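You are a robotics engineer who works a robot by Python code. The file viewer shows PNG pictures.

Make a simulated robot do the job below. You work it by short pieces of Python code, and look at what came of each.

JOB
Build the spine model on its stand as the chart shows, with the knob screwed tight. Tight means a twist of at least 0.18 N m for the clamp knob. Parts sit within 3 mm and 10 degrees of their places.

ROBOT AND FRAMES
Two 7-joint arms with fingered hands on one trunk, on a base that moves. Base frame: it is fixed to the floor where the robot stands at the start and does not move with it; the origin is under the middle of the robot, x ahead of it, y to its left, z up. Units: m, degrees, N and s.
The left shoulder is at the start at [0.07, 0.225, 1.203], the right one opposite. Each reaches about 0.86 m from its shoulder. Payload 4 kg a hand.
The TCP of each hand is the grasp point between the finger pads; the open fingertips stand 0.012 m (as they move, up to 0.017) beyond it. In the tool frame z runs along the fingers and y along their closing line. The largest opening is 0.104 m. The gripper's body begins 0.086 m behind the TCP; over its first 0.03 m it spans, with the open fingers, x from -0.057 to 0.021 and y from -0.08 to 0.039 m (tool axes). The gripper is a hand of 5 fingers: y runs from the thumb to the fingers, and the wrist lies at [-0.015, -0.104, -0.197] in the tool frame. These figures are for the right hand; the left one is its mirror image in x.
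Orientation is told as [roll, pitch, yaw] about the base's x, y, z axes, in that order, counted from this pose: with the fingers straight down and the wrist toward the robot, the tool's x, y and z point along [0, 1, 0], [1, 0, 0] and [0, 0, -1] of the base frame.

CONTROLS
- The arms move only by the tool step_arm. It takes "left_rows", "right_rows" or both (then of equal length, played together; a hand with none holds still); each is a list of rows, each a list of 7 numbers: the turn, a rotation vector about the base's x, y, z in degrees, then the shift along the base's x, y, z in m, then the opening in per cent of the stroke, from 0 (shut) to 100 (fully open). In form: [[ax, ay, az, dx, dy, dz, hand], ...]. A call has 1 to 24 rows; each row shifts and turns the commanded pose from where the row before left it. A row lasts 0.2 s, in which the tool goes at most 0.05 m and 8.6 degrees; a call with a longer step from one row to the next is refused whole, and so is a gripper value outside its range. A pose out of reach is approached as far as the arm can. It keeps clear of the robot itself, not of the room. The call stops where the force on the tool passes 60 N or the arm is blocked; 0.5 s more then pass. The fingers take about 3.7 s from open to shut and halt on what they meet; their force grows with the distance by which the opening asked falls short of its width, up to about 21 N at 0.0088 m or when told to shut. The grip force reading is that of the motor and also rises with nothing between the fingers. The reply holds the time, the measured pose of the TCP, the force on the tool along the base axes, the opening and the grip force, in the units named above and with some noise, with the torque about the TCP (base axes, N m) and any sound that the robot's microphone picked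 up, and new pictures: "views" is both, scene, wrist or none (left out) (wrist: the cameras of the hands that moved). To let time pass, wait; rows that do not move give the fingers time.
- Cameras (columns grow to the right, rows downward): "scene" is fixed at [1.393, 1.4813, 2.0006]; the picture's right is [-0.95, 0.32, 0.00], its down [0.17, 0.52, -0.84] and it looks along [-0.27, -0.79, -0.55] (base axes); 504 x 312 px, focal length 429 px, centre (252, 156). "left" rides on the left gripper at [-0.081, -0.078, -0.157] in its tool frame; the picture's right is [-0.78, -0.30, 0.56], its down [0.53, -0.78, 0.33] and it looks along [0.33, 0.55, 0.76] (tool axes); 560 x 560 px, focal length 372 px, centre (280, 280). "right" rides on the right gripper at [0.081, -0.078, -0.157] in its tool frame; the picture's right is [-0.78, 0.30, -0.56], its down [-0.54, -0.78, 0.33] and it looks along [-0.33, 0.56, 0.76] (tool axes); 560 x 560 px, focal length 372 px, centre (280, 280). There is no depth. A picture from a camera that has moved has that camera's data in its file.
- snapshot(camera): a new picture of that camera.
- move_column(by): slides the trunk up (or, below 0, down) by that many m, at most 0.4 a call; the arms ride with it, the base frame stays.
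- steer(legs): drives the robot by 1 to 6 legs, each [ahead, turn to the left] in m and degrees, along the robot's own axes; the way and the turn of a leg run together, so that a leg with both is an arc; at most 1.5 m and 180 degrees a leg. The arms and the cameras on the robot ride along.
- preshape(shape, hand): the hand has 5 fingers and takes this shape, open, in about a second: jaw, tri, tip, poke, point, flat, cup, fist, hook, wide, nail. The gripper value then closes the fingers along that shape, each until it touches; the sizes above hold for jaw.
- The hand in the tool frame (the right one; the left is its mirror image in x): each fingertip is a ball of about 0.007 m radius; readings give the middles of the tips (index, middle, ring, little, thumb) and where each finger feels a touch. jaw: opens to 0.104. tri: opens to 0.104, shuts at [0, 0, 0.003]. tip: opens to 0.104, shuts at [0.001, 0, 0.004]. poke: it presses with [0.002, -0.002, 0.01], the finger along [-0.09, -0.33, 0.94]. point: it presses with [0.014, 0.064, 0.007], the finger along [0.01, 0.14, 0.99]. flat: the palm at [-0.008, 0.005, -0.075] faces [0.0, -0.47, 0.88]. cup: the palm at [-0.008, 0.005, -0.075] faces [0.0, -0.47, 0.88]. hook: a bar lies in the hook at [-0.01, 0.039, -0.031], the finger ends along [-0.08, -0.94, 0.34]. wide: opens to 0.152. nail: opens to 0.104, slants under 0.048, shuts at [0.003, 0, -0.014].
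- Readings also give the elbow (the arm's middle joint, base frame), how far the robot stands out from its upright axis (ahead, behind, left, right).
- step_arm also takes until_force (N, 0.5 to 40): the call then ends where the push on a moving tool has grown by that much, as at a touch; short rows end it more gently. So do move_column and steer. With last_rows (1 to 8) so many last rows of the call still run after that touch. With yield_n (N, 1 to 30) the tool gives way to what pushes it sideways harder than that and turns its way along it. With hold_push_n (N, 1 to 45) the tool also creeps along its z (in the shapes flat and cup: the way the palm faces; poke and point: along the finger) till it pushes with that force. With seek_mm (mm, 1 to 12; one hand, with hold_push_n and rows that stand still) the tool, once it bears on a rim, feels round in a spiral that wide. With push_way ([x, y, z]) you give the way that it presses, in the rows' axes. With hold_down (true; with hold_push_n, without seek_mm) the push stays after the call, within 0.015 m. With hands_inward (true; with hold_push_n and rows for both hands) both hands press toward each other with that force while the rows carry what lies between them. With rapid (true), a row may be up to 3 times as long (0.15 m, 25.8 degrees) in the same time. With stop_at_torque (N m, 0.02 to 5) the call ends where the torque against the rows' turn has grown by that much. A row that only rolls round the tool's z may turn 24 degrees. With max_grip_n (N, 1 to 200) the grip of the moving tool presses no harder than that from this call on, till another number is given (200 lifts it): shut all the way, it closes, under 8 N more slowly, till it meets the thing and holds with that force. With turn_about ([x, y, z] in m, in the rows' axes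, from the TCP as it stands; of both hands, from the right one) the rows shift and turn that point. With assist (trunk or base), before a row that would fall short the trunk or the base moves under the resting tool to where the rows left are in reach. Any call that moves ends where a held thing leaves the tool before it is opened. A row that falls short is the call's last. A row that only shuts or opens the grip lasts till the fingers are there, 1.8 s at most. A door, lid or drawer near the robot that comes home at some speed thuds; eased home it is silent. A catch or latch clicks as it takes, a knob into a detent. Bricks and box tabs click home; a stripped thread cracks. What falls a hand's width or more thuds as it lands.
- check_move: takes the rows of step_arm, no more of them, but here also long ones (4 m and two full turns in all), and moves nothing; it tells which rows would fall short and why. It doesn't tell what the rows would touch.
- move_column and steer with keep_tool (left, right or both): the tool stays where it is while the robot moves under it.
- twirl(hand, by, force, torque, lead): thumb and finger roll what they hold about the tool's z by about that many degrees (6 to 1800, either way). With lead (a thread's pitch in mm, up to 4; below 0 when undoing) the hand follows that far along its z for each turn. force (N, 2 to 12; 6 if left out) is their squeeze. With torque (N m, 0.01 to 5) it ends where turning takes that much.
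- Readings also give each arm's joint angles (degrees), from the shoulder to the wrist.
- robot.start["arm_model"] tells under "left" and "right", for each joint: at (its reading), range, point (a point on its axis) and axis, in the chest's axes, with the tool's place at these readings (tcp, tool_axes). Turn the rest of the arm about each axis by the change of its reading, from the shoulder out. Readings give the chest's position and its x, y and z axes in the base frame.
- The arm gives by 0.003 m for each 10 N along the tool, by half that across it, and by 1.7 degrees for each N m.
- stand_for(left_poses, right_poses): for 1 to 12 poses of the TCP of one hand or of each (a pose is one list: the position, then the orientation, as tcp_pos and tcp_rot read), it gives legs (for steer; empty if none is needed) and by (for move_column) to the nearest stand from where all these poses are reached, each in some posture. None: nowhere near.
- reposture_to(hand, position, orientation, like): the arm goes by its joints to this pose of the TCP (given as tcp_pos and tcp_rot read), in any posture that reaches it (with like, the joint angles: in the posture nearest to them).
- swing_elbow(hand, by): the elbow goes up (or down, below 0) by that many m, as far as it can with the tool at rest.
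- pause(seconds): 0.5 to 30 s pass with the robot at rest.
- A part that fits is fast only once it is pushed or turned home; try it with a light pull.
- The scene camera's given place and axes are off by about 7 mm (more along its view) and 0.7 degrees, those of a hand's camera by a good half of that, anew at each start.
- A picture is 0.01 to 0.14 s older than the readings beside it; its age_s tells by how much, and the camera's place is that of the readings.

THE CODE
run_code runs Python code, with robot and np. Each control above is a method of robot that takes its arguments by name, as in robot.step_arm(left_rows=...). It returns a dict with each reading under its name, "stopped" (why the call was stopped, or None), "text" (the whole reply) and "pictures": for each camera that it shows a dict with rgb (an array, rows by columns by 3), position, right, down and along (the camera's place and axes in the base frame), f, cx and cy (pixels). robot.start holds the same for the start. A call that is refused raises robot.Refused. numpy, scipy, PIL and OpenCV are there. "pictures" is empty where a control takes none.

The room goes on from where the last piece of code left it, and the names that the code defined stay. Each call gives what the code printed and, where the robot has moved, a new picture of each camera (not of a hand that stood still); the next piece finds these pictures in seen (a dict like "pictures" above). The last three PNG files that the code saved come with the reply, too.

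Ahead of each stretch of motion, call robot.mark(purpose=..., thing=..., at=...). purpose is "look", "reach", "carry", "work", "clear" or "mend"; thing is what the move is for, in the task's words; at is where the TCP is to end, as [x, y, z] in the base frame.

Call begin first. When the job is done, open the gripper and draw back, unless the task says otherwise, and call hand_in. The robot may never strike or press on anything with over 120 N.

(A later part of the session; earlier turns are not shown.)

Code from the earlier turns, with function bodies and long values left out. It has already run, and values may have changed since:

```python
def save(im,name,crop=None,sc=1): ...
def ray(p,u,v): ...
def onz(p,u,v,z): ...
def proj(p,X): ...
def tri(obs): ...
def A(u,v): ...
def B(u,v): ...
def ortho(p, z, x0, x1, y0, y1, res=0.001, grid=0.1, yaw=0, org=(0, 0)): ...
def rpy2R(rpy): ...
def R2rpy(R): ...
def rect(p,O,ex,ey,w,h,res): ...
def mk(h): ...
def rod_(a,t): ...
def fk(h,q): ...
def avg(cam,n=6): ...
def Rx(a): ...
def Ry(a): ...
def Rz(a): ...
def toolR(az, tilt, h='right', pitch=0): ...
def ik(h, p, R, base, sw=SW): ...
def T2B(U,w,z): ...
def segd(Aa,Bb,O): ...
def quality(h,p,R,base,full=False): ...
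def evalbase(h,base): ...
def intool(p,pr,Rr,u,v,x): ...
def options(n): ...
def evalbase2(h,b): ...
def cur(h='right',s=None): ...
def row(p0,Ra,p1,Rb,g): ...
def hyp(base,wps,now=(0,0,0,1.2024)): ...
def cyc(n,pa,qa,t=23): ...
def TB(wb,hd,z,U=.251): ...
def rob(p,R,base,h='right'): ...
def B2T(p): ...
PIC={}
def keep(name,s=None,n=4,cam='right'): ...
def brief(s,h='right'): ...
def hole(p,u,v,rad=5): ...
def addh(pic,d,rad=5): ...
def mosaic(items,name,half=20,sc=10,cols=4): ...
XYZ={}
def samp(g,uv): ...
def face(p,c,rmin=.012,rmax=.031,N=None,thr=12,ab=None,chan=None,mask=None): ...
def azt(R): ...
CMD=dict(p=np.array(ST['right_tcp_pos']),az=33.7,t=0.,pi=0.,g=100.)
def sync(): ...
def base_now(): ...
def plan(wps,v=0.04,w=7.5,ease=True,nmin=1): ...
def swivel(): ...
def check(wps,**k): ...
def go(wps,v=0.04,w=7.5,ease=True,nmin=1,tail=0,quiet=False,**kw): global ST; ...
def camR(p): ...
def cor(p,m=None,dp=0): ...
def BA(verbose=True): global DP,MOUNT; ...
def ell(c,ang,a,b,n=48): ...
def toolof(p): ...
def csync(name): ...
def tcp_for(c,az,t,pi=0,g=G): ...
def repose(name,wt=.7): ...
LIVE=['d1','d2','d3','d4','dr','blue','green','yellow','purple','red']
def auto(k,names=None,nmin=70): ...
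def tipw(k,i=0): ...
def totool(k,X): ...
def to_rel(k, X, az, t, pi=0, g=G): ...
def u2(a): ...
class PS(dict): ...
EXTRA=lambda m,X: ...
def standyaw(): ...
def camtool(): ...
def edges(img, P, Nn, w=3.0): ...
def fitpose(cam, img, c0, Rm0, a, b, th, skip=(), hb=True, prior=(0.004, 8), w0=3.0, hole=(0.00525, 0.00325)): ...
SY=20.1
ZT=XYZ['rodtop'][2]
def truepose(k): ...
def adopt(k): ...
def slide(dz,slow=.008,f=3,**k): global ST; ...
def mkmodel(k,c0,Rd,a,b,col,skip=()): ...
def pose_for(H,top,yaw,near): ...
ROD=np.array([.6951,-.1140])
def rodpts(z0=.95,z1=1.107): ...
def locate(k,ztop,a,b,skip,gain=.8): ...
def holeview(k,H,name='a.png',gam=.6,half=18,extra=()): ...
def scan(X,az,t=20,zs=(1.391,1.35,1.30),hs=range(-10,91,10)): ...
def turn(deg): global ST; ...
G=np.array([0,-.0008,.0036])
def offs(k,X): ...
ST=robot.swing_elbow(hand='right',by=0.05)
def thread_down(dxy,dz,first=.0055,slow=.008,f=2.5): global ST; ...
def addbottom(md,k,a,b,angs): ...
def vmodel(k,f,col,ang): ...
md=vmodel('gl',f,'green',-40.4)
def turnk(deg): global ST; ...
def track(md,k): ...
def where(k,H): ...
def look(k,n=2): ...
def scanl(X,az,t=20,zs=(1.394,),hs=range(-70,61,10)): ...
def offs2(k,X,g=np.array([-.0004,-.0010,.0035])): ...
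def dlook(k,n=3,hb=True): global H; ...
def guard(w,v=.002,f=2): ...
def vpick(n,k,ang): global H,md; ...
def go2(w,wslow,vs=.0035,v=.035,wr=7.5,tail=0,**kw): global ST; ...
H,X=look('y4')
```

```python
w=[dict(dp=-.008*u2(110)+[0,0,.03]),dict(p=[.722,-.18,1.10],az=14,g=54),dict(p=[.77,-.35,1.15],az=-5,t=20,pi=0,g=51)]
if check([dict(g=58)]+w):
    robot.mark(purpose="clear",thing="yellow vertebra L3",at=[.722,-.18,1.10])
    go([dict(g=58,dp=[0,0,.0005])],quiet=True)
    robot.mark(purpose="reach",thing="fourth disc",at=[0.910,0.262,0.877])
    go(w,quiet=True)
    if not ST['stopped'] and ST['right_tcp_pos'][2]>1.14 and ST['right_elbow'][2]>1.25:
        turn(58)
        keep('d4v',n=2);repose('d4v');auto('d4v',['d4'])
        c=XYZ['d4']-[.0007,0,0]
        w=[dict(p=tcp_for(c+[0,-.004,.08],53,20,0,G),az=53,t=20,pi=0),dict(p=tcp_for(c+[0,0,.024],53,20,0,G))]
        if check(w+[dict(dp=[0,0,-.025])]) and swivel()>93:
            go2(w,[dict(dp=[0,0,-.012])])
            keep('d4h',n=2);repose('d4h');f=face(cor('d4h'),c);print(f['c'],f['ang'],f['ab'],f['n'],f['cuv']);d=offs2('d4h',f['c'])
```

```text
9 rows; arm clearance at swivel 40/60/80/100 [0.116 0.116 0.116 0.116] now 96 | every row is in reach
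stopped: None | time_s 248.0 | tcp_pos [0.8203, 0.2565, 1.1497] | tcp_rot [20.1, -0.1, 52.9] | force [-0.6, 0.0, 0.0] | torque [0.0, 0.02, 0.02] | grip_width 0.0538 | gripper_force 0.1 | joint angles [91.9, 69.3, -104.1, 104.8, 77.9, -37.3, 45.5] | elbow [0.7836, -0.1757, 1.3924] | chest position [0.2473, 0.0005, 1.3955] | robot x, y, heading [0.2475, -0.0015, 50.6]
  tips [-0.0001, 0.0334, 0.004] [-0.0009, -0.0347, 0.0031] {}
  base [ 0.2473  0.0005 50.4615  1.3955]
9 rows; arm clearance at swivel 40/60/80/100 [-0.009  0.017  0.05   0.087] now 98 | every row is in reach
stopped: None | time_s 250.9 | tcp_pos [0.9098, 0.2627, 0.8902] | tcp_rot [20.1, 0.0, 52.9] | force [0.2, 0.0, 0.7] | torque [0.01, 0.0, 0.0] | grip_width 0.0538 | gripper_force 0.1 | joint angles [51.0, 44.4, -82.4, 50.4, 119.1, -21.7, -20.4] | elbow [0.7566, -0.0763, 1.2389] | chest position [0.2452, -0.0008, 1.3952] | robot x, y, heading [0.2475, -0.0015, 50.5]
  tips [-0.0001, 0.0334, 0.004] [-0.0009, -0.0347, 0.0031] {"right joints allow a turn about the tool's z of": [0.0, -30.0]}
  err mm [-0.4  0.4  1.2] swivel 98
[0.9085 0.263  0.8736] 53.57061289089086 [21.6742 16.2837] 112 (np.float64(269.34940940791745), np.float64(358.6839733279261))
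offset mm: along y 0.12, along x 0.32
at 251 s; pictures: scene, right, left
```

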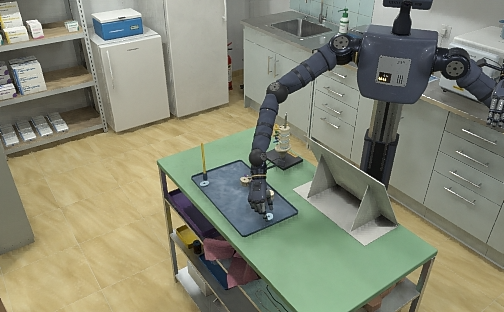

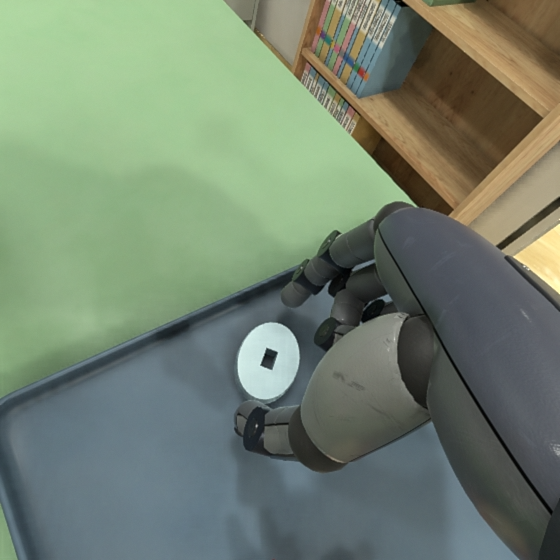

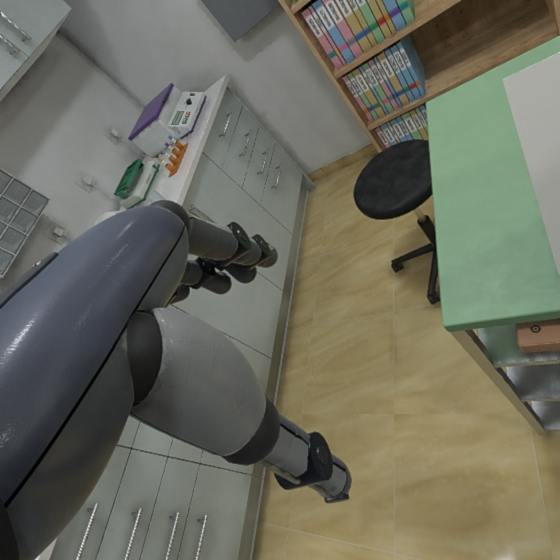

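```python
slide(.0155,slow=.007,f=4)
keep('d4t',n=1);repose('d4t');f=face(cor('d4t'),c);print(f['cuv']);d=offs2('d4t',f['c'])
if abs(d@u2(CMD['az']+90))<.0015 and ST['right_tcp_pos'][2]<.878:
    go([dict(g=51)],tail=1,hold_push_n=4,push_way=[0,0,-1])
    go([dict(g=0)],tail=3,hold_push_n=4,push_way=[0,0,-1],max_grip_n=5)
    robot.mark(purpose="carry",thing="fourth disc",at=[0.693,-0.114,1.052])
    go([dict(dp=[0,0,.010])],v=.0035,ease=False,tail=1)
    keep('d4u',n=3);repose('d4u')
    Rd=toolof('d4t')[1].T@Rz(53.5);SK=[(0,22),(180,30)]
    H=fitpose(camtool(),PIC['d4u']['rgb'],np.array([-.0003,-.002,.003]),Rd,.0216,.0162,.009,skip=SK);print(H['c'],H['x'],H['n'],H['cuv'])
    mosaic([('d4u',*H['cuv'],H['uv'])],'a.png',70,5,1)
```

```text
stopped: stopped in row 6 (right hand): the force on the tool changed by as much as was asked; the commanded pose now lies on the row's line, as far along as the tool got | time_s 252.8 | tcp_pos [0.9107, 0.2627, 0.8754] | tcp_rot [20.1, 0.0, 52.9] | force [-0.4, -0.6, 0.4] | torque [0.0, -0.01, 0.01] | grip_width 0.0539 | gripper_force 0.0 | joint angles [49.0, 42.2, -79.3, 46.4, 120.4, -22.9, -24.5] | elbow [0.7473, -0.0705, 1.2299] | chest position [0.2451, -0.001, 1.3951] | robot x, y, heading [0.2475, -0.0015, 50.5]
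  tips [-0.0001, 0.0334, 0.004] [-0.0009, -0.0347, 0.0031] {'right_touch': [None, None, None, None, [-0.0049, -0.0384, 0.0118]], "right joints allow a turn about the tool's z of": [0.0, -20.0], 'stopped in row 6 (right hand)': "the force on the tool changed by as much as was asked; the commanded pose now lies on the row's line, as far along as the tool got"}
(np.float64(273.45201808193053), np.float64(352.12932855210505))
offset mm: along y -1.59, along x 0.95
stopped: None | time_s 253.4 | tcp_pos [0.9105, 0.2626, 0.8753] | tcp_rot [20.1, 0.0, 52.7] | force [-0.3, 0.3, 4.3] | torque [-0.14, 0.09, 0.03] | grip_width 0.0538 | gripper_force 0.0 | joint angles [48.9, 42.1, -79.0, 46.2, 120.5, -23.0, -24.7] | elbow [0.7486, -0.0703, 1.2285] | chest position [0.244, -0.0015, 1.3961] | robot x, y, heading [0.2475, -0.0015, 50.5]
  tips [-0.0001, 0.0334, 0.004] [-0.0009, -0.0347, 0.0031] {'right_mean force': [-0.4, 0.13, 2.37], 'right_touch': [[-0.0047, 0.0362, 0.0116], None, None, None, [-0.0043, -0.0379, 0.0113]], "right joints allow a turn about the tool's z of": [0.0, -20.0]}
  err mm [0.3 0.3 1.1] swivel 96
stopped: None | time_s 255.2 | tcp_pos [0.9105, 0.2627, 0.8755] | tcp_rot [20.1, -0.1, 52.7] | force [0.4, -0.6, 3.8] | torque [0.02, 0.02, 0.02] | grip_width 0.0389 | gripper_force 5.1 | joint angles [48.9, 42.2, -79.0, 46.3, 120.5, -22.9, -24.7] | elbow [0.7486, -0.0703, 1.2285] | chest position [0.2441, -0.0016, 1.3961] | robot x, y, heading [0.2475, -0.0015, 50.5]
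  tips [-0.0002, 0.0256, 0.0039] [0.0011, -0.0304, 0.0027] {'right_mean force': [-0.23, -0.17, 3.45], 'right_touch': [[-0.0007, 0.0215, 0.0061], None, None, None, [-0.0009, -0.0271, 0.0066]], "right joints allow a turn about the tool's z of": [0.0, -20.0]}
  err mm [0.3 0.4 1.3] swivel 96
stopped: None | time_s 256.5 | tcp_pos [0.9112, 0.2616, 0.8829] | tcp_rot [20.1, -0.1, 52.9] | force [-0.5, -0.2, 0.6] | torque [0.02, -0.03, 0.02] | grip_width 0.0408 | gripper_force 5.4 | joint angles [49.8, 43.5, -80.4, 48.6, 119.2, -22.4, -22.1] | elbow [0.7541, -0.0737, 1.2372] | chest position [0.2474, 0.0008, 1.3957] | robot x, y, heading [0.2475, -0.0015, 50.5]
  tips [0.0002, 0.0251, 0.0037] [0.0002, -0.03, 0.0037] {'right_touch': [[0.0009, 0.0209, 0.0037], None, None, None, [-0.0006, -0.0245, 0.0041]], "right joints allow a turn about the tool's z of": [0.0, -20.0]}
  err mm [ 1.  -0.7 -1.3] swivel 98
[ 0.0007 -0.0026  0.003 ] [ 1.02 -0.63  0.04 -0.02 -0.11  1.2 ] (106, 106) [273.307  352.5771]
at 256 s; pictures: scene, right, a.png
```

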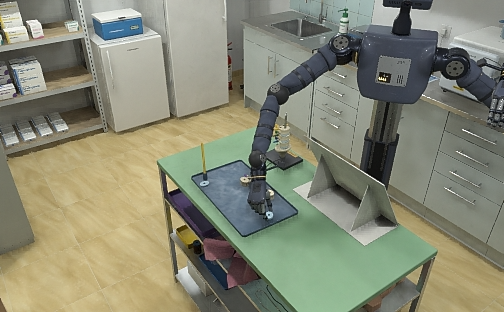

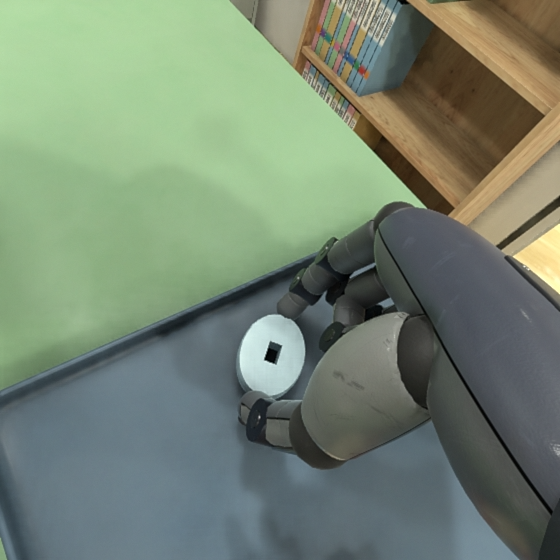

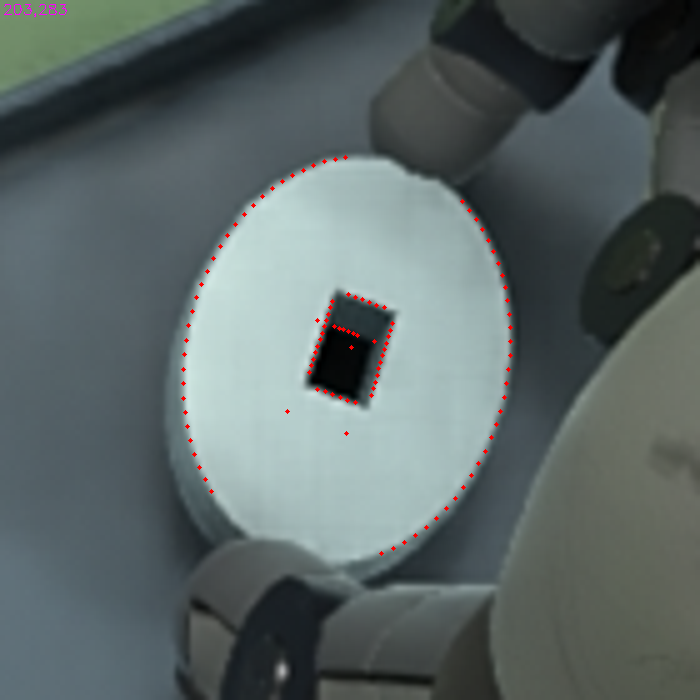

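```python
LIVE.remove('d4');H0=H;CMD['p']=CMD['p']+[.0005,0,-.001]
w=[dict(p=[.90,.255,.96],az=62),dict(p=[.85,.20,1.12],az=110)]
if check(w):
    go(w,quiet=True)
    if not ST['stopped']:
        turn(-27);keep('d40',n=2);repose('d40');print((toolof(PIC['d40']['raw'])[0]-CMD['p'])*1000)
        w=[dict(p=[.80,-.10,1.15],az=122,t=20,pi=0),dict(p=np.r_[ROD,1.152]+.03*u2(30),az=172)]
        if not ST['stopped'] and check(w+[dict(p=np.r_[ROD,1.135],az=199),dict(dp=[0,0,-.09])]):
            go(w)
            ST=robot.swing_elbow(hand='right',by=0.05)
            X=dlook('d41')
            tg=pose_for(H,np.r_[ROD,ZT+.009+.004],SY+180,200);tg.update(t=20,pi=0);print(tg)
            go2([dict(tg,p=tg['p']+[0,0,.012])],[tg],v=.01,wr=6,vs=.003,tail=1)
            X=dlook('d42');holeview('d42',H,gam=.8)
```

```text
10 rows; arm clearance at swivel 40/60/80/100 [-0.003  0.018  0.052  0.091] now 98 | every row is in reach
stopped: None | time_s 261.3 | tcp_pos [0.8745, -0.097, 1.121] | tcp_rot [20.1, 0.1, 83.0] | force [-0.2, 0.0, 0.4] | torque [0.01, 0.02, 0.02] | grip_width 0.0411 | gripper_force 4.2 | joint angles [71.0, 58.7, -76.3, 68.3, 123.1, -75.8, -51.5] | elbow [0.6709, -0.3558, 1.3352] | chest position [0.2463, 0.0006, 1.3937] | robot x, y, heading [0.2485, -0.0019, 23.8]
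  tips [0.0002, 0.0251, 0.0037] [0.001, -0.0299, 0.0031] {'right_touch': [[0.0008, 0.0208, 0.0032], None, None, None, [0.0, -0.0244, 0.0043]]}
  base [ 0.2463  0.0006 23.4348  1.3937]
[-1.176   1.6377 -0.1145]
19 rows; arm clearance at swivel 40/60/80/100 [0.014 0.045 0.077 0.101] now 86 | every row is in reach
stopped: None | time_s 264.4 | tcp_pos [0.7214, -0.0981, 1.152] | tcp_rot [19.9, 0.4, 172.2] | force [0.3, -0.6, 1.0] | torque [0.02, -0.01, 0.02] | grip_width 0.04 | gripper_force 5.2 | joint angles [82.1, 50.3, -89.6, 94.7, 117.7, -109.8, -92.9] | elbow [0.7032, -0.3116, 1.3638] | chest position [0.2459, 0.0006, 1.3941] | robot x, y, heading [0.2486, -0.0019, 23.8]
  tips [0.0002, 0.0251, 0.0037] [0.001, -0.0299, 0.0031] {'right_touch': [[0.001, 0.0215, 0.0041], None, None, None, [-0.0002, -0.0242, 0.0043]], "right joints allow a turn about the tool's z of": [250.0, -90.0]}
  err mm [0.3 0.9 0. ] swivel 91
disc [ 0.39 -0.17 -0.24  2.63 -2.6   1.96] (88, 106) [272.8366 352.425 ]
part top [ 0.7228 -0.1002  1.1489] off mm [27.7 13.8] rpy [ -0.1   0.1 173.8]
{'p': array([ 0.692 , -0.113 ,  1.1348]), 'az': np.float64(198.3335167533072), 't': 20, 'pi': 0}
stopped: None | time_s 267.6 | tcp_pos [0.6923, -0.1116, 1.1359] | tcp_rot [20.3, 0.2, -161.8] | force [0.6, 0.0, 0.5] | torque [-0.03, -0.02, 0.04] | grip_width 0.04 | gripper_force 5.1 | joint angles [97.3, 46.3, -113.9, 106.9, 115.5, -103.2, -109.7] | elbow [0.711, -0.2929, 1.4168] | chest position [0.2461, -0.0004, 1.3949] | robot x, y, heading [0.2485, -0.0019, 23.8]
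  tips [0.0002, 0.0251, 0.0037] [0.001, -0.0299, 0.0031] {'right_touch': [[0.0013, 0.021, 0.0036], None, None, None, [0.0002, -0.0236, 0.0035]], "right joints allow a turn about the tool's z of": [130.0, -90.0]}
  err mm [0.3 1.4 1.1] swivel 105
disc [ 0.45  0.08 -0.19 -0.21 -0.54  0.65] (93, 106) [272.8523 351.9451]
part top [ 0.6948 -0.1133  1.1334] off mm [-0.3  0.7] rpy [   0.1    0.1 -160. ]
stud top rel. to part top -14.2 part [ 0.6948 -0.1133  1.1334] [   0.1    0.1 -160. ]
at 268 s; pictures: scene, right, left, a.png
```

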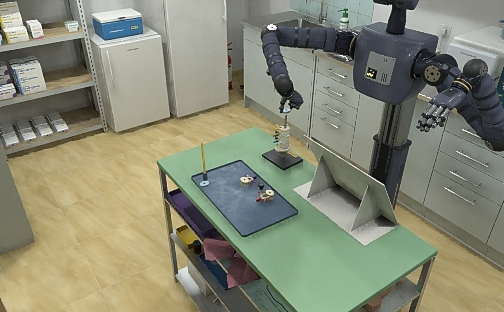

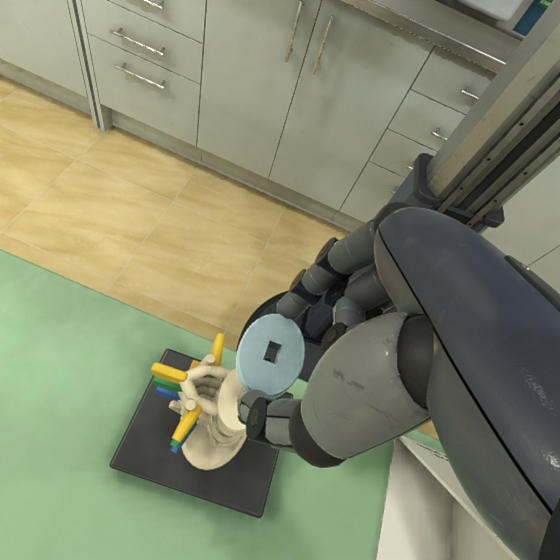

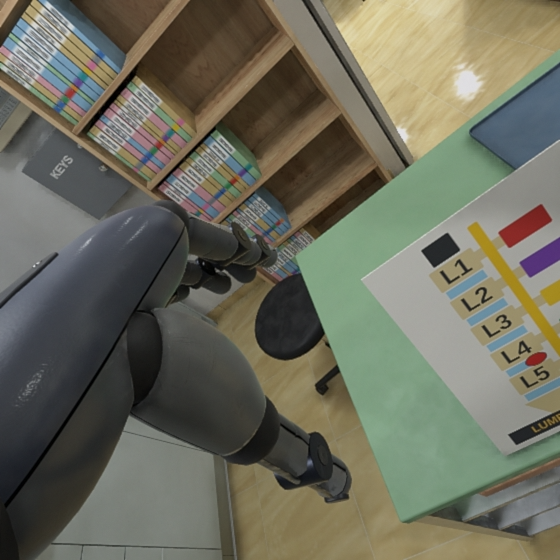

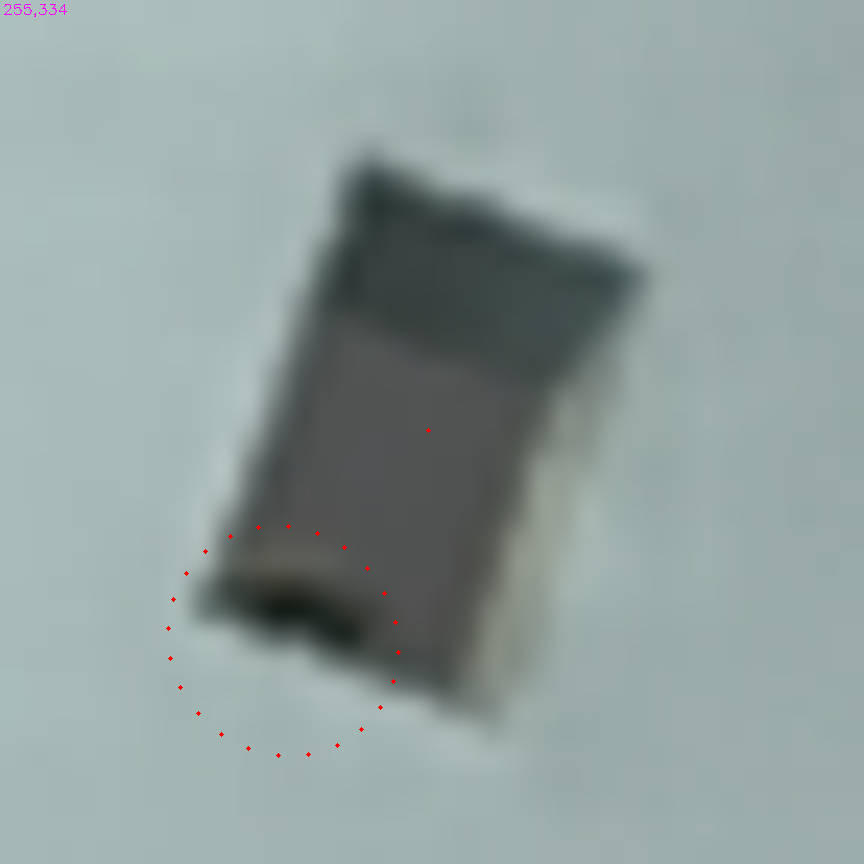

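```python
guard([dict(dp=[0,0,-.0135])],v=.0022)
X=dlook('d43',hb=False);holeview('d43',H,gam=.8)
```

```text
stopped: None | time_s 269.5 | tcp_pos [0.6918, -0.1128, 1.1229] | tcp_rot [20.2, 0.2, -161.8] | force [-0.3, -0.1, 0.8] | torque [0.01, 0.0, 0.01] | grip_width 0.04 | gripper_force 4.9 | joint angles [95.6, 45.9, -114.2, 106.1, 114.1, -102.0, -110.2] | elbow [0.7137, -0.289, 1.4123] | chest position [0.2461, -0.0005, 1.3949] | robot x, y, heading [0.2485, -0.0019, 23.8]
  tips [0.0002, 0.0251, 0.0037] [0.001, -0.0299, 0.0031] {'right_touch': [[0.0008, 0.0212, 0.0038], None, None, None, [0.0001, -0.0242, 0.004]], "right joints allow a turn about the tool's z of": [140.0, -90.0]}
  err mm [-0.2  0.2  1.6] swivel 106
disc [ 0.94 -0.47 -1.32  0.75  0.44  0.68] (84, 100) [272.9353 352.0674]
part top [ 0.6947 -0.114   1.1199] off mm [-0.4  0. ] rpy [   0.1    0.  -160. ]
stud top rel. to part top -0.6 part [ 0.6947 -0.114   1.1199] [   0.1    0.  -160. ]
at 270 s; pictures: scene, right, a.png
```

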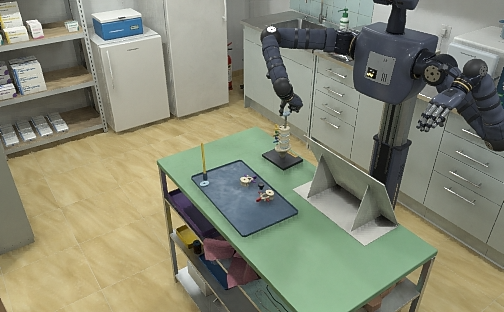

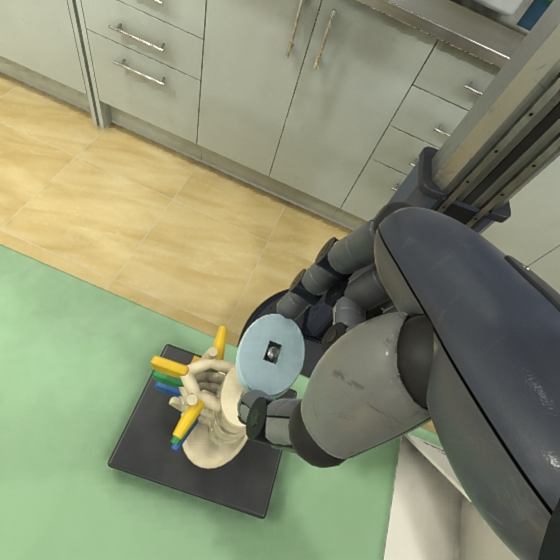

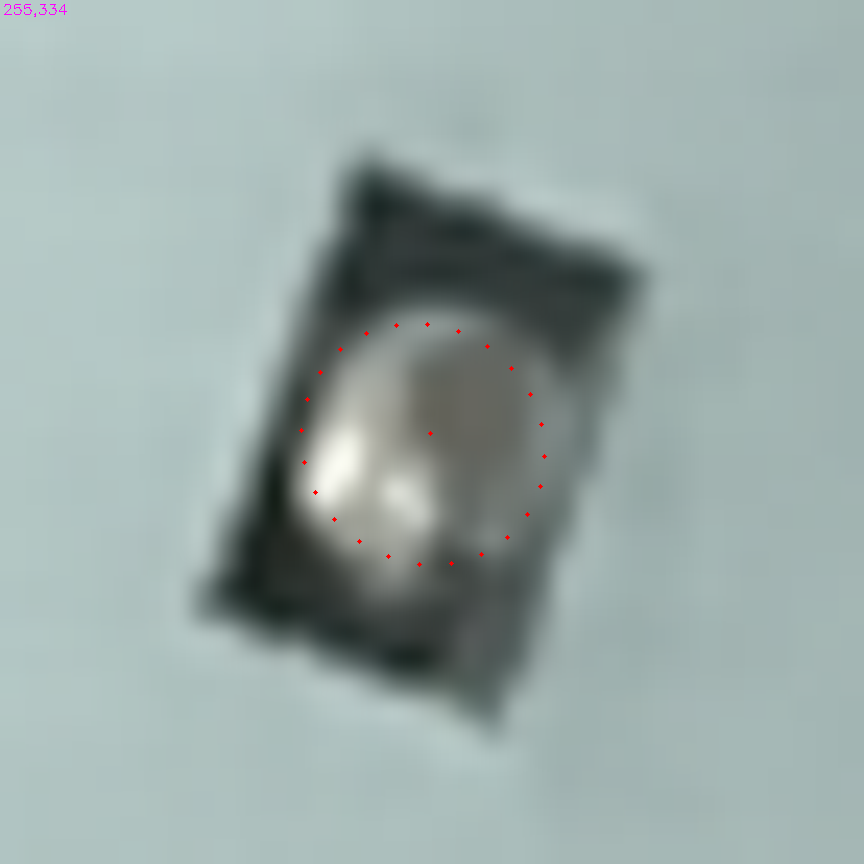

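```python
thread_down(-.0004*u2(CMD['az']+90)+.0002*u2(CMD['az']),X[2]-1.0494+.004)
X=dlook('d44',hb=False);print(swivel())
c=XYZ['purple']-[.0006,0,0]
for az,t in[(-67.8,17),(-67.8,21),(-58,17)]:
    print(az,t);print(quality('right',tcp_for(c-[0,0,.01],az,t),toolR(az,t),base_now(),True)[10:16].round(3))
    w=[dict(dp=.014*u2(110)+[0,0,.022]),dict(p=[.73,-.06,1.11],az=170),dict(p=[.85,-.04,1.11],az=70,t=t,pi=0,g=56),dict(p=[.915,0,1.04],az=-30),dict(p=tcp_for(c+[0,0,.06],az,t),az=az),dict(p=tcp_for(c+[0,0,-.01],az,t))]
    check(w)
```

```text
15 rows
stopped: stopped in row 15 (right hand): the force on the tool changed by as much as was asked; the commanded pose now lies on the row's line, as far along as the tool got | time_s 274.8 | tcp_pos [0.6918, -0.1124, 1.0515] | tcp_rot [20.2, 0.2, -161.8] | force [1.2, -0.3, 2.9] | torque [0.01, 0.0, -0.01] | grip_width 0.0406 | gripper_force 5.6 | joint angles [87.8, 43.0, -116.7, 101.2, 108.1, -95.6, -112.7] | elbow [0.7166, -0.2718, 1.3749] | chest position [0.2458, -0.0006, 1.395] | robot x, y, heading [0.2485, -0.0019, 23.8]
  tips [0.0002, 0.0251, 0.0037] [0.001, -0.0299, 0.0031] {'right_touch': [[0.0016, 0.0208, 0.0044], None, None, None, [-0.0002, -0.0241, 0.0028]], "right joints allow a turn about the tool's z of": [240.0, -90.0], 'stopped in row 15 (right hand)': "the force on the tool changed by as much as was asked; the commanded pose now lies on the row's line, as far along as the tool got"}
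disc [ 1.02 -0.56 -1.29 -1.63 -0.99  4.68] (72, 100) [272.7081 352.1595]
part top [ 0.6945 -0.1139  1.0492] off mm [-0.6  0.1] rpy [   0.1    0.  -160. ]
108
-67.8 17
[[  80.      54.213   16.725  -84.335   49.024   27.086  -80.239  145.45    26.55     0.011    1.208]
 [  90.      58.409   16.758  -94.703   49.024   35.429  -78.023  149.167   22.833    0.025    1.225]
 [ 100.      62.536   16.07  -105.029   49.024   43.693  -75.303  152.549   19.451    0.04     1.242]
 [ 110.      66.448   14.686 -115.226   49.024   51.9    -72.139  155.537   16.463    0.054    1.258]
 [ 120.      70.021   12.663 -125.23    49.024   60.092  -68.598  158.072   13.928    0.061    1.273]
 [ 130.      73.155   10.073 -135.007   49.024   68.335  -64.753  160.095   11.905    0.059    1.287]]
40 rows; arm clearance at swivel 40/60/80/100 [-0.01  -0.01   0.011  0.04 ] now 108 | every row is in reach
-67.8 21
[[  80.      53.013   18.347  -84.575   52.622   23.645  -79.764  150.146   21.854    0.002    1.204]
 [  90.      57.537   18.362  -95.034   52.622   31.739  -77.643  154.265   17.735    0.017    1.222]
 [ 100.      61.979   17.599 -105.439   52.622   39.737  -74.978  158.076   13.924    0.033    1.24 ]
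 [ 110.      66.178   16.09  -115.69    52.622   47.655  -71.825  161.517   10.483    0.047    1.257]
 [ 120.      70.      13.897 -125.713   52.622   55.526  -68.25   164.532    7.468    0.058    1.273]
 [ 130.      73.339   11.103 -135.47    52.622   63.409  -64.32   167.062    4.938    0.056    1.288]]
40 rows; arm clearance at swivel 40/60/80/100 [-0.014 -0.019  0.002  0.033] now 108 | every row is in reach
-58 17
[[  80.      52.611   21.264  -83.496   56.145   22.995  -76.606  139.923   32.077   -0.       1.206]
 [  90.      57.503   21.357  -94.178   56.145   30.629  -74.42   144.387   27.613    0.015    1.225]
 [ 100.      62.319   20.605 -104.806   56.145   38.162  -71.683  148.564   23.436    0.031    1.244]
 [ 110.      66.871   19.043 -115.254   56.145   45.605  -68.449  152.399   19.601    0.046    1.262]
 [ 120.      71.005   16.739 -125.427   56.145   52.99   -64.776  155.839   16.161    0.06     1.28 ]
 [ 130.      74.605   13.786 -135.279   56.145   60.371  -60.728  158.831   11.721    0.066    1.295]]
39 rows; arm clearance at swivel 40/60/80/100 [-0.021 -0.027 -0.     0.031] now 108 | every row is in reach
at 275 s; pictures: scene, right
```

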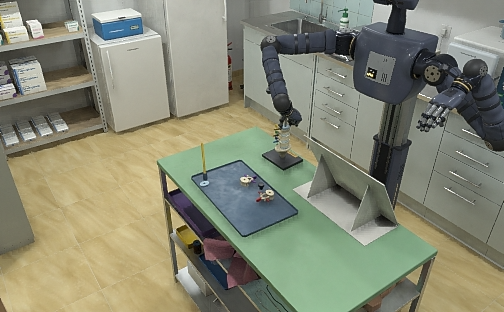

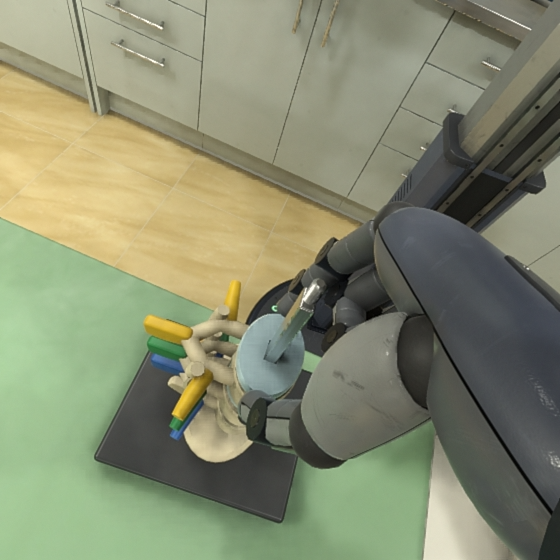

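```python
CMD['p']=np.array(ST['right_tcp_pos'])
az,t=-67.8,18
w=[dict(dp=.014*u2(110)+[0,0,.022]),dict(p=[.73,-.06,1.11],az=170),dict(p=[.85,-.04,1.11],az=70,t=t,pi=0,g=56),dict(p=[.915,0,1.04],az=-30),dict(p=tcp_for(c+[0,0,.06],az,t,0,G),az=az)]
robot.mark(purpose="clear",thing="fourth disc",at=[.73,-.06,1.11])
go([dict(g=54,dp=[0,0,.001])],quiet=True)
robot.mark(purpose="reach",thing="purple vertebra L2",at=[0.932,0.015,0.883])
go(w,w=8.3)
if not ST['stopped'] and swivel()>=100:
    go([dict(dp=[0,0,-.046])],v=.02)
    if swivel()>=100 and vpick('purple','p',-67.8):
        robot.mark(purpose="carry",thing="purple vertebra L2",at=[0.697,-0.114,1.068])
        go([dict(dp=[0,0,.016])],v=.007)
        keep('pu',n=3);repose('pu');H=track(md,'pu')
```

```text
stopped: None | time_s 284.1 | tcp_pos [0.9331, 0.0149, 0.9533] | tcp_rot [18.2, 0.0, -68.0] | force [-0.4, 0.3, -0.2] | torque [-0.02, 0.01, 0.0] | grip_width 0.0585 | gripper_force 0.2 | joint angles [68.7, 23.6, -102.3, 65.2, 43.4, -84.7, 154.2] | elbow [0.709, -0.172, 1.2784] | chest position [0.2453, 0.0011, 1.3934] | robot x, y, heading [0.2485, -0.0019, 23.8]
  tips [0.0001, 0.0364, 0.0037] [0.0002, -0.0366, 0.0028] {"right joints allow a turn about the tool's z of": [60.0, -240.0]}
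  err mm [1.4 0.4 0.4] swivel 97
at 284 s; pictures: scene, right
```

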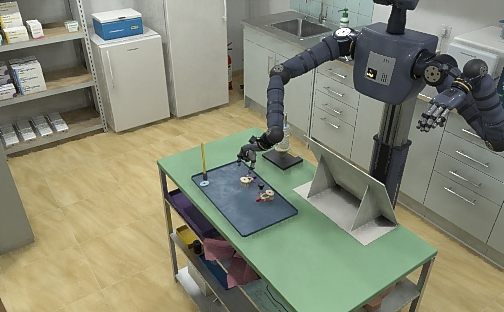

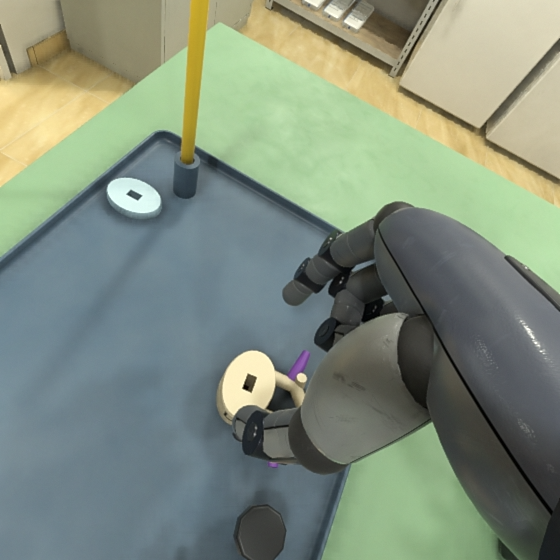

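```python
keep('pv',n=3);repose('pv');auto('pv',['d2','purple'])
go([dict(dp=[-.0007,0,-.046])],v=.016)
if swivel()>=92 and vpick('purple','p',-67.8):
    robot.mark(purpose="carry",thing="purple vertebra L2",at=[0.697,-0.114,1.068])
    go([dict(dp=[0,0,.016])],v=.007)
    keep('pu',n=3);repose('pu');H=track(md,'pu')
```

```text
pv d2 [ 1.1028 -0.0333  0.8736] 17.5 [21.7  16.18] 118
pv purple [0.9327 0.0168 0.8895] -67.0 [22.08 16.55] 94
stopped: None | time_s 285.1 | tcp_pos [0.932, 0.0151, 0.9069] | tcp_rot [18.2, -0.1, -67.7] | force [0.3, 0.2, -0.6] | torque [-0.01, 0.02, -0.01] | grip_width 0.0585 | gripper_force 0.1 | joint angles [63.8, 19.7, -102.2, 56.6, 41.0, -79.6, 153.9] | elbow [0.6941, -0.1531, 1.2511] | chest position [0.2455, 0.0013, 1.3933] | robot x, y, heading [0.2486, -0.0019, 23.8]
  tips [0.0001, 0.0364, 0.0037] [0.0002, -0.0366, 0.0028] {"right joints allow a turn about the tool's z of": [50.0, -120.0]}
  err mm [ 1.   0.6 -0. ] swivel 97
[0.933  0.0171 0.8895] -67.2716241037011 [21.7035 16.326 ] 104
offset mm: along y -1.07, along x 0.89
[0.9328 0.0176 0.8895] -67.42983495046323 [21.757  16.2525] 101
offset mm: along y 0.04, along x 0.44
[ 0.0036 -0.0007 -0.0059] [ -0.       0.     -67.3582]
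stopped: None | time_s 287.9 | tcp_pos [0.9315, 0.0167, 0.8831] | tcp_rot [18.3, 0.0, -67.7] | force [-0.3, -0.1, -0.3] | torque [-0.01, 0.0, 0.0] | grip_width 0.0389 | gripper_force 6.2 | joint angles [62.0, 16.7, -104.0, 50.5, 41.6, -75.8, 153.9] | elbow [0.6905, -0.1341, 1.2378] | chest position [0.2454, 0.0011, 1.3937] | robot x, y, heading [0.2486, -0.0019, 23.8]
  tips [0.0001, 0.027, 0.0045] [0.0005, -0.0305, 0.0034] {'right_mean force': [-0.03, -0.04, 0.22], 'right_touch': [[-0.0007, 0.0224, 0.0035], None, None, None, [0.0001, -0.0236, 0.0027]], "right joints allow a turn about the tool's z of": [40.0, -120.0]}
  err mm [ 0.2  1.3 -0.4] swivel 99
stopped: None | time_s 289.2 | tcp_pos [0.9328, 0.0156, 0.8993] | tcp_rot [18.3, 0.0, -67.7] | force [0.6, 0.4, -0.5] | torque [-0.02, 0.0, 0.0] | grip_width 0.0388 | gripper_force 6.2 | joint angles [63.5, 18.5, -103.3, 54.4, 41.6, -78.1, 154.1] | elbow [0.6945, -0.1444, 1.2469] | chest position [0.2455, 0.0011, 1.3937] | robot x, y, heading [0.2485, -0.0019, 23.8]
  tips [0.0001, 0.027, 0.0045] [0.0005, -0.0305, 0.0034] {'right_touch': [[0.0004, 0.0221, 0.0045], None, None, None, [0.0001, -0.0234, 0.0027]], "right joints allow a turn about the tool's z of": [50.0, -120.0]}
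  err mm [ 1.5  0.2 -0.2] swivel 98
track pu [-0.54 -1.66 -0.24] [ 1.98 -0.72  0.49] bias 0.16 117 117
at 289 s; pictures: scene, right
```

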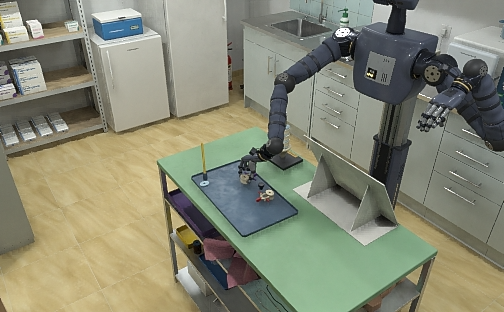

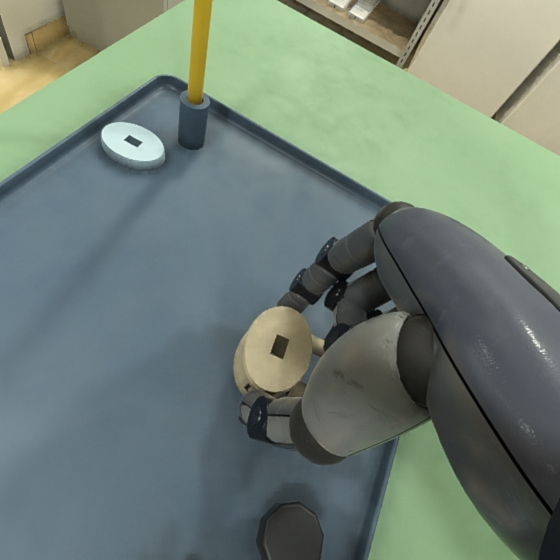

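```python
LIVE.remove('purple')
BIAS=-.0012*u2(SY)
tg=pose_for(H,np.r_[ROD,ZT+.025+.006]+BIAS,SY,20);print(tg)
w=[dict(p=[.92,.01,.98],az=-54),dict(p=[.81,-.05,1.155],az=18,t=tg['t'],pi=tg['pi'])]
if check(w):
    go(w,quiet=True)
    if not ST['stopped']:
        turnk(-34)
        H,X=look('p0');t,R=toolof(PIC['p0']['raw']);print('cam-based minus reading',(t-CMD['p'])*1000)
        tg=pose_for(H,np.r_[ROD,ZT+.025+.006]+BIAS,SY,20);print(tg)
        w=[dict(tg,p=tg['p']+[0,0,.018])]
        if check(w+[dict(dp=[0,0,-.10])]):
            go2(w,[tg],v=.025);H,X=look('p1')
```

```text
{'p': array([ 0.6966, -0.1148,  1.1434]), 'az': np.float64(19.16408537845313), 't': np.float64(16.248519957213873), 'pi': np.float64(0.5816008091179771)}
13 rows; arm clearance at swivel 40/60/80/100 [-0.019 -0.012  0.015  0.047] now 98 | every row is in reach
stopped: None | time_s 297.8 | tcp_pos [0.8103, -0.0452, 1.1531] | tcp_rot [16.3, 0.8, 18.2] | force [0.5, 0.5, -0.5] | torque [0.02, 0.0, 0.0] | grip_width 0.0398 | gripper_force 6.0 | joint angles [93.8, 21.9, -104.6, 92.3, 73.5, -40.9, 57.4] | elbow [0.562, -0.3933, 1.4106] | chest position [0.2461, 0.0003, 1.3957] | robot x, y, heading [0.243, -0.0018, -10.4]
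  tips [0.0001, 0.027, 0.0045] [0.0005, -0.0305, 0.0034] {'right_touch': [[0.0001, 0.0218, 0.0038], None, None, None, [-0.0004, -0.0238, 0.0035]]}
  base [  0.2461   0.0003 -10.4043   1.3957] err [ 0.3  4.8 -1.9] swivel 102
track p0 [-0.76 -1.35 -0.28] [2.08 0.35 0.65] bias 0.38 112 117
part top [ 0.8081 -0.0448  1.1604] off mm [113.   69.2] rpy [ 0.2  1.3 19.2]
cam-based minus reading [0.0815 0.1282 1.7689]
{'p': array([ 0.6964, -0.1147,  1.1435]), 'az': np.float64(19.023985868300205), 't': np.float64(16.164437130971134), 'pi': np.float64(-0.4995224740349967)}
7 rows; arm clearance at swivel 40/60/80/100 [0.128 0.128 0.128 0.128] now 102 | every row is in reach
stopped: None | time_s 300.9 | tcp_pos [0.6947, -0.1157, 1.1434] | tcp_rot [16.3, -0.3, 18.9] | force [0.1, -0.8, 0.4] | torque [0.02, 0.0, 0.0] | grip_width 0.0395 | gripper_force 6.4 | joint angles [93.4, 42.9, -106.9, 121.1, 57.2, -43.0, 69.2] | elbow [0.4902, -0.4864, 1.404] | chest position [0.2461, 0.0001, 1.3956] | robot x, y, heading [0.243, -0.0018, -10.4]
  tips [0.0001, 0.027, 0.0045] [0.0005, -0.0301, 0.0031] {'right_touch': [[-0.0003, 0.0221, 0.0037], None, None, None, [0.0012, -0.0244, 0.003]], "right joints allow a turn about the tool's z of": [130.0, -20.0]}
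  err mm [-1.7 -1.  -0.1] swivel 100
track p1 [-0.36 -1.38 -0.19] [ 3.38 -0.33 -0.54] bias 0.1 112 117
part top [ 0.6926 -0.1144  1.1505] off mm [-2.5 -0.4] rpy [ 1.4 -0.5 18.8]
at 301 s; pictures: scene, right, left
```

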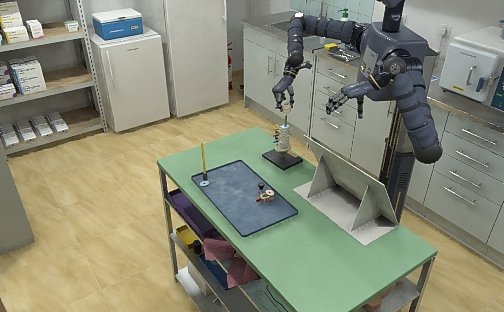

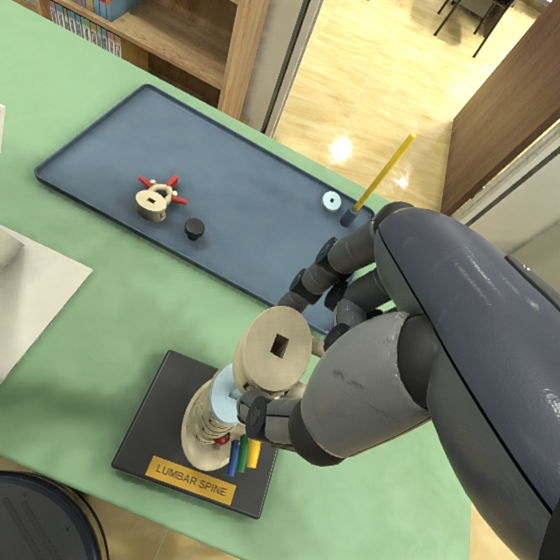

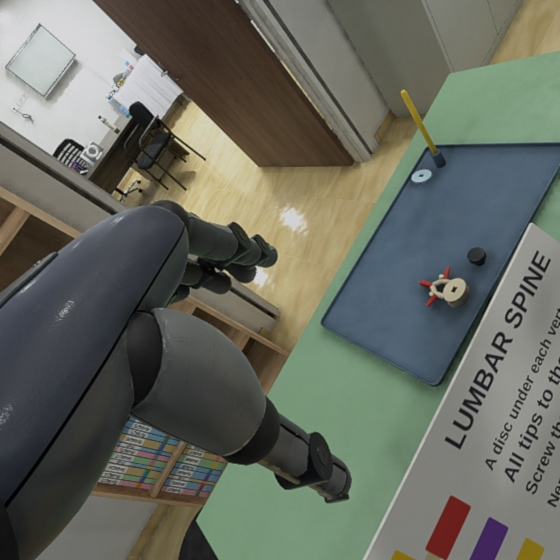

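```python
keep('L2',cam='left')
guard([dict(dp=[.0006,-.0002,-.004],az=19.6),dict(dp=[0,0,-(X[2]-.004-1.1348)])],v=.0022)
H,X=look('p2',4);holeview('p2',H)
```

```text
stopped: None | time_s 302.8 | tcp_pos [0.6957, -0.1155, 1.1291] | tcp_rot [16.3, -0.4, 19.5] | force [-0.3, 0.8, 0.1] | torque [0.01, 0.01, -0.02] | grip_width 0.0401 | gripper_force 5.8 | joint angles [91.4, 42.6, -107.4, 119.9, 55.4, -41.8, 68.7] | elbow [0.4869, -0.4853, 1.3929] | chest position [0.246, 0.0003, 1.3956] | robot x, y, heading [0.243, -0.0018, -10.4]
  tips [0.0001, 0.027, 0.0045] [0.0007, -0.03, 0.0037] {'right_touch': [[0.0006, 0.0219, 0.0031], None, None, None, [0.0008, -0.0238, 0.0029]], "right joints allow a turn about the tool's z of": [130.0, -20.0]}
  err mm [-1.3 -0.6  1.3] swivel 99
track p2 [-0.95 -1.33 -0.36] [ 6.42 -0.79  0.09] bias -0.02 103 117
part top [ 0.694  -0.1153  1.1363] off mm [-1.1 -1.3] rpy [ 4.4 -1.  19.9]
stud top rel. to part top -17.0 part [ 0.694  -0.1153  1.1363] [ 4.4 -1.  19.9]
at 303 s; pictures: scene, right, a.png
```

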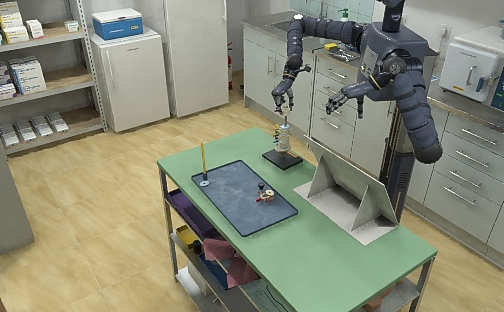

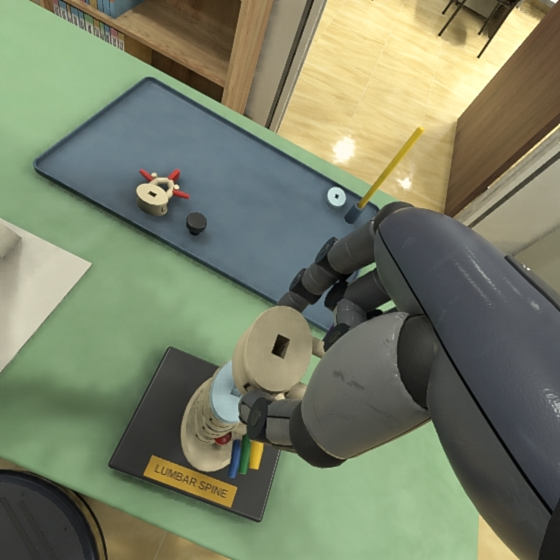

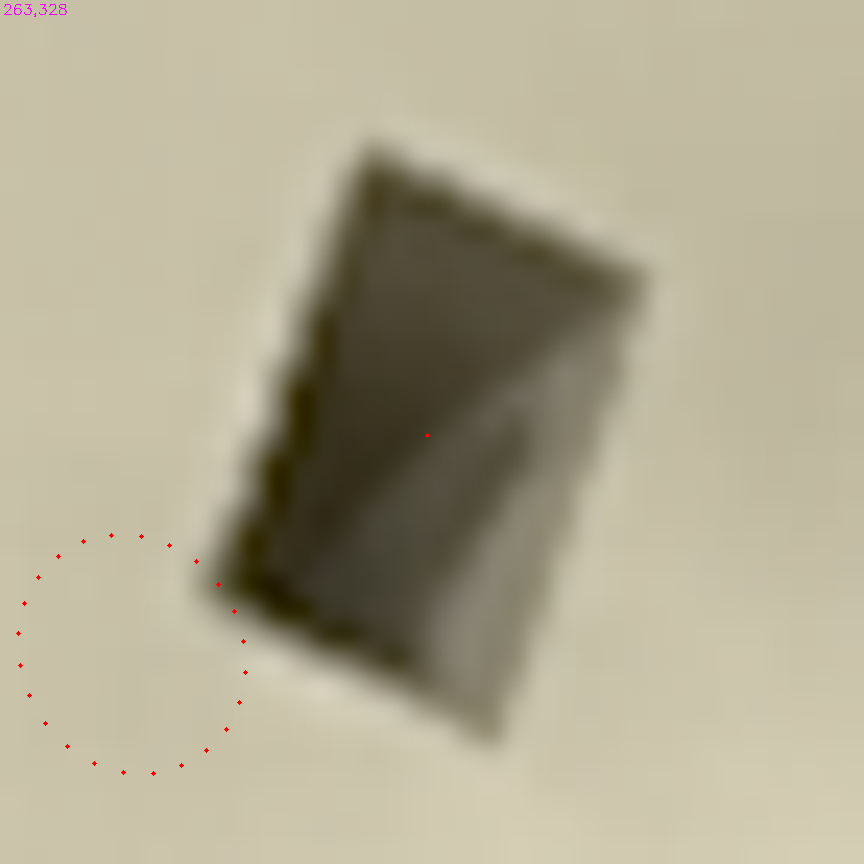

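```python
guard([dict(dp=.0012*u2(SY+90)+[0,0,-.001]),dict(dp=[0,0,-.0085])],v=.0011,f=2.5)
H,X=look('p3',3);holeview('p3',H)
```

```text
stopped: None | time_s 305.1 | tcp_pos [0.6957, -0.1134, 1.1189] | tcp_rot [16.3, -0.4, 19.5] | force [-0.2, 0.3, -0.4] | torque [-0.01, -0.01, -0.05] | grip_width 0.0401 | gripper_force 5.8 | joint angles [89.8, 42.3, -107.4, 119.4, 53.4, -41.5, 69.5] | elbow [0.4896, -0.4843, 1.3889] | chest position [0.246, 0.0001, 1.3956] | robot x, y, heading [0.243, -0.0018, -10.4]
  tips [0.0001, 0.027, 0.0045] [0.0007, -0.03, 0.0037] {'right_touch': [[-0.0001, 0.0223, 0.0036], None, None, None, [0.0005, -0.0239, 0.0034]], "right joints allow a turn about the tool's z of": [120.0, -20.0]}
  err mm [-0.8  0.4  0.6] swivel 100
track p3 [-0.74 -1.42 -0.32] [ 3.74 -0.76 -0.8 ] bias -0.09 105 117
part top [ 0.6933 -0.1132  1.1257] off mm [-1.8  0.8] rpy [ 1.8 -1.  19. ]
stud top rel. to part top -6.4 part [ 0.6933 -0.1132  1.1257] [ 1.8 -1.  19. ]
at 305 s; pictures: scene, right, a.png
```

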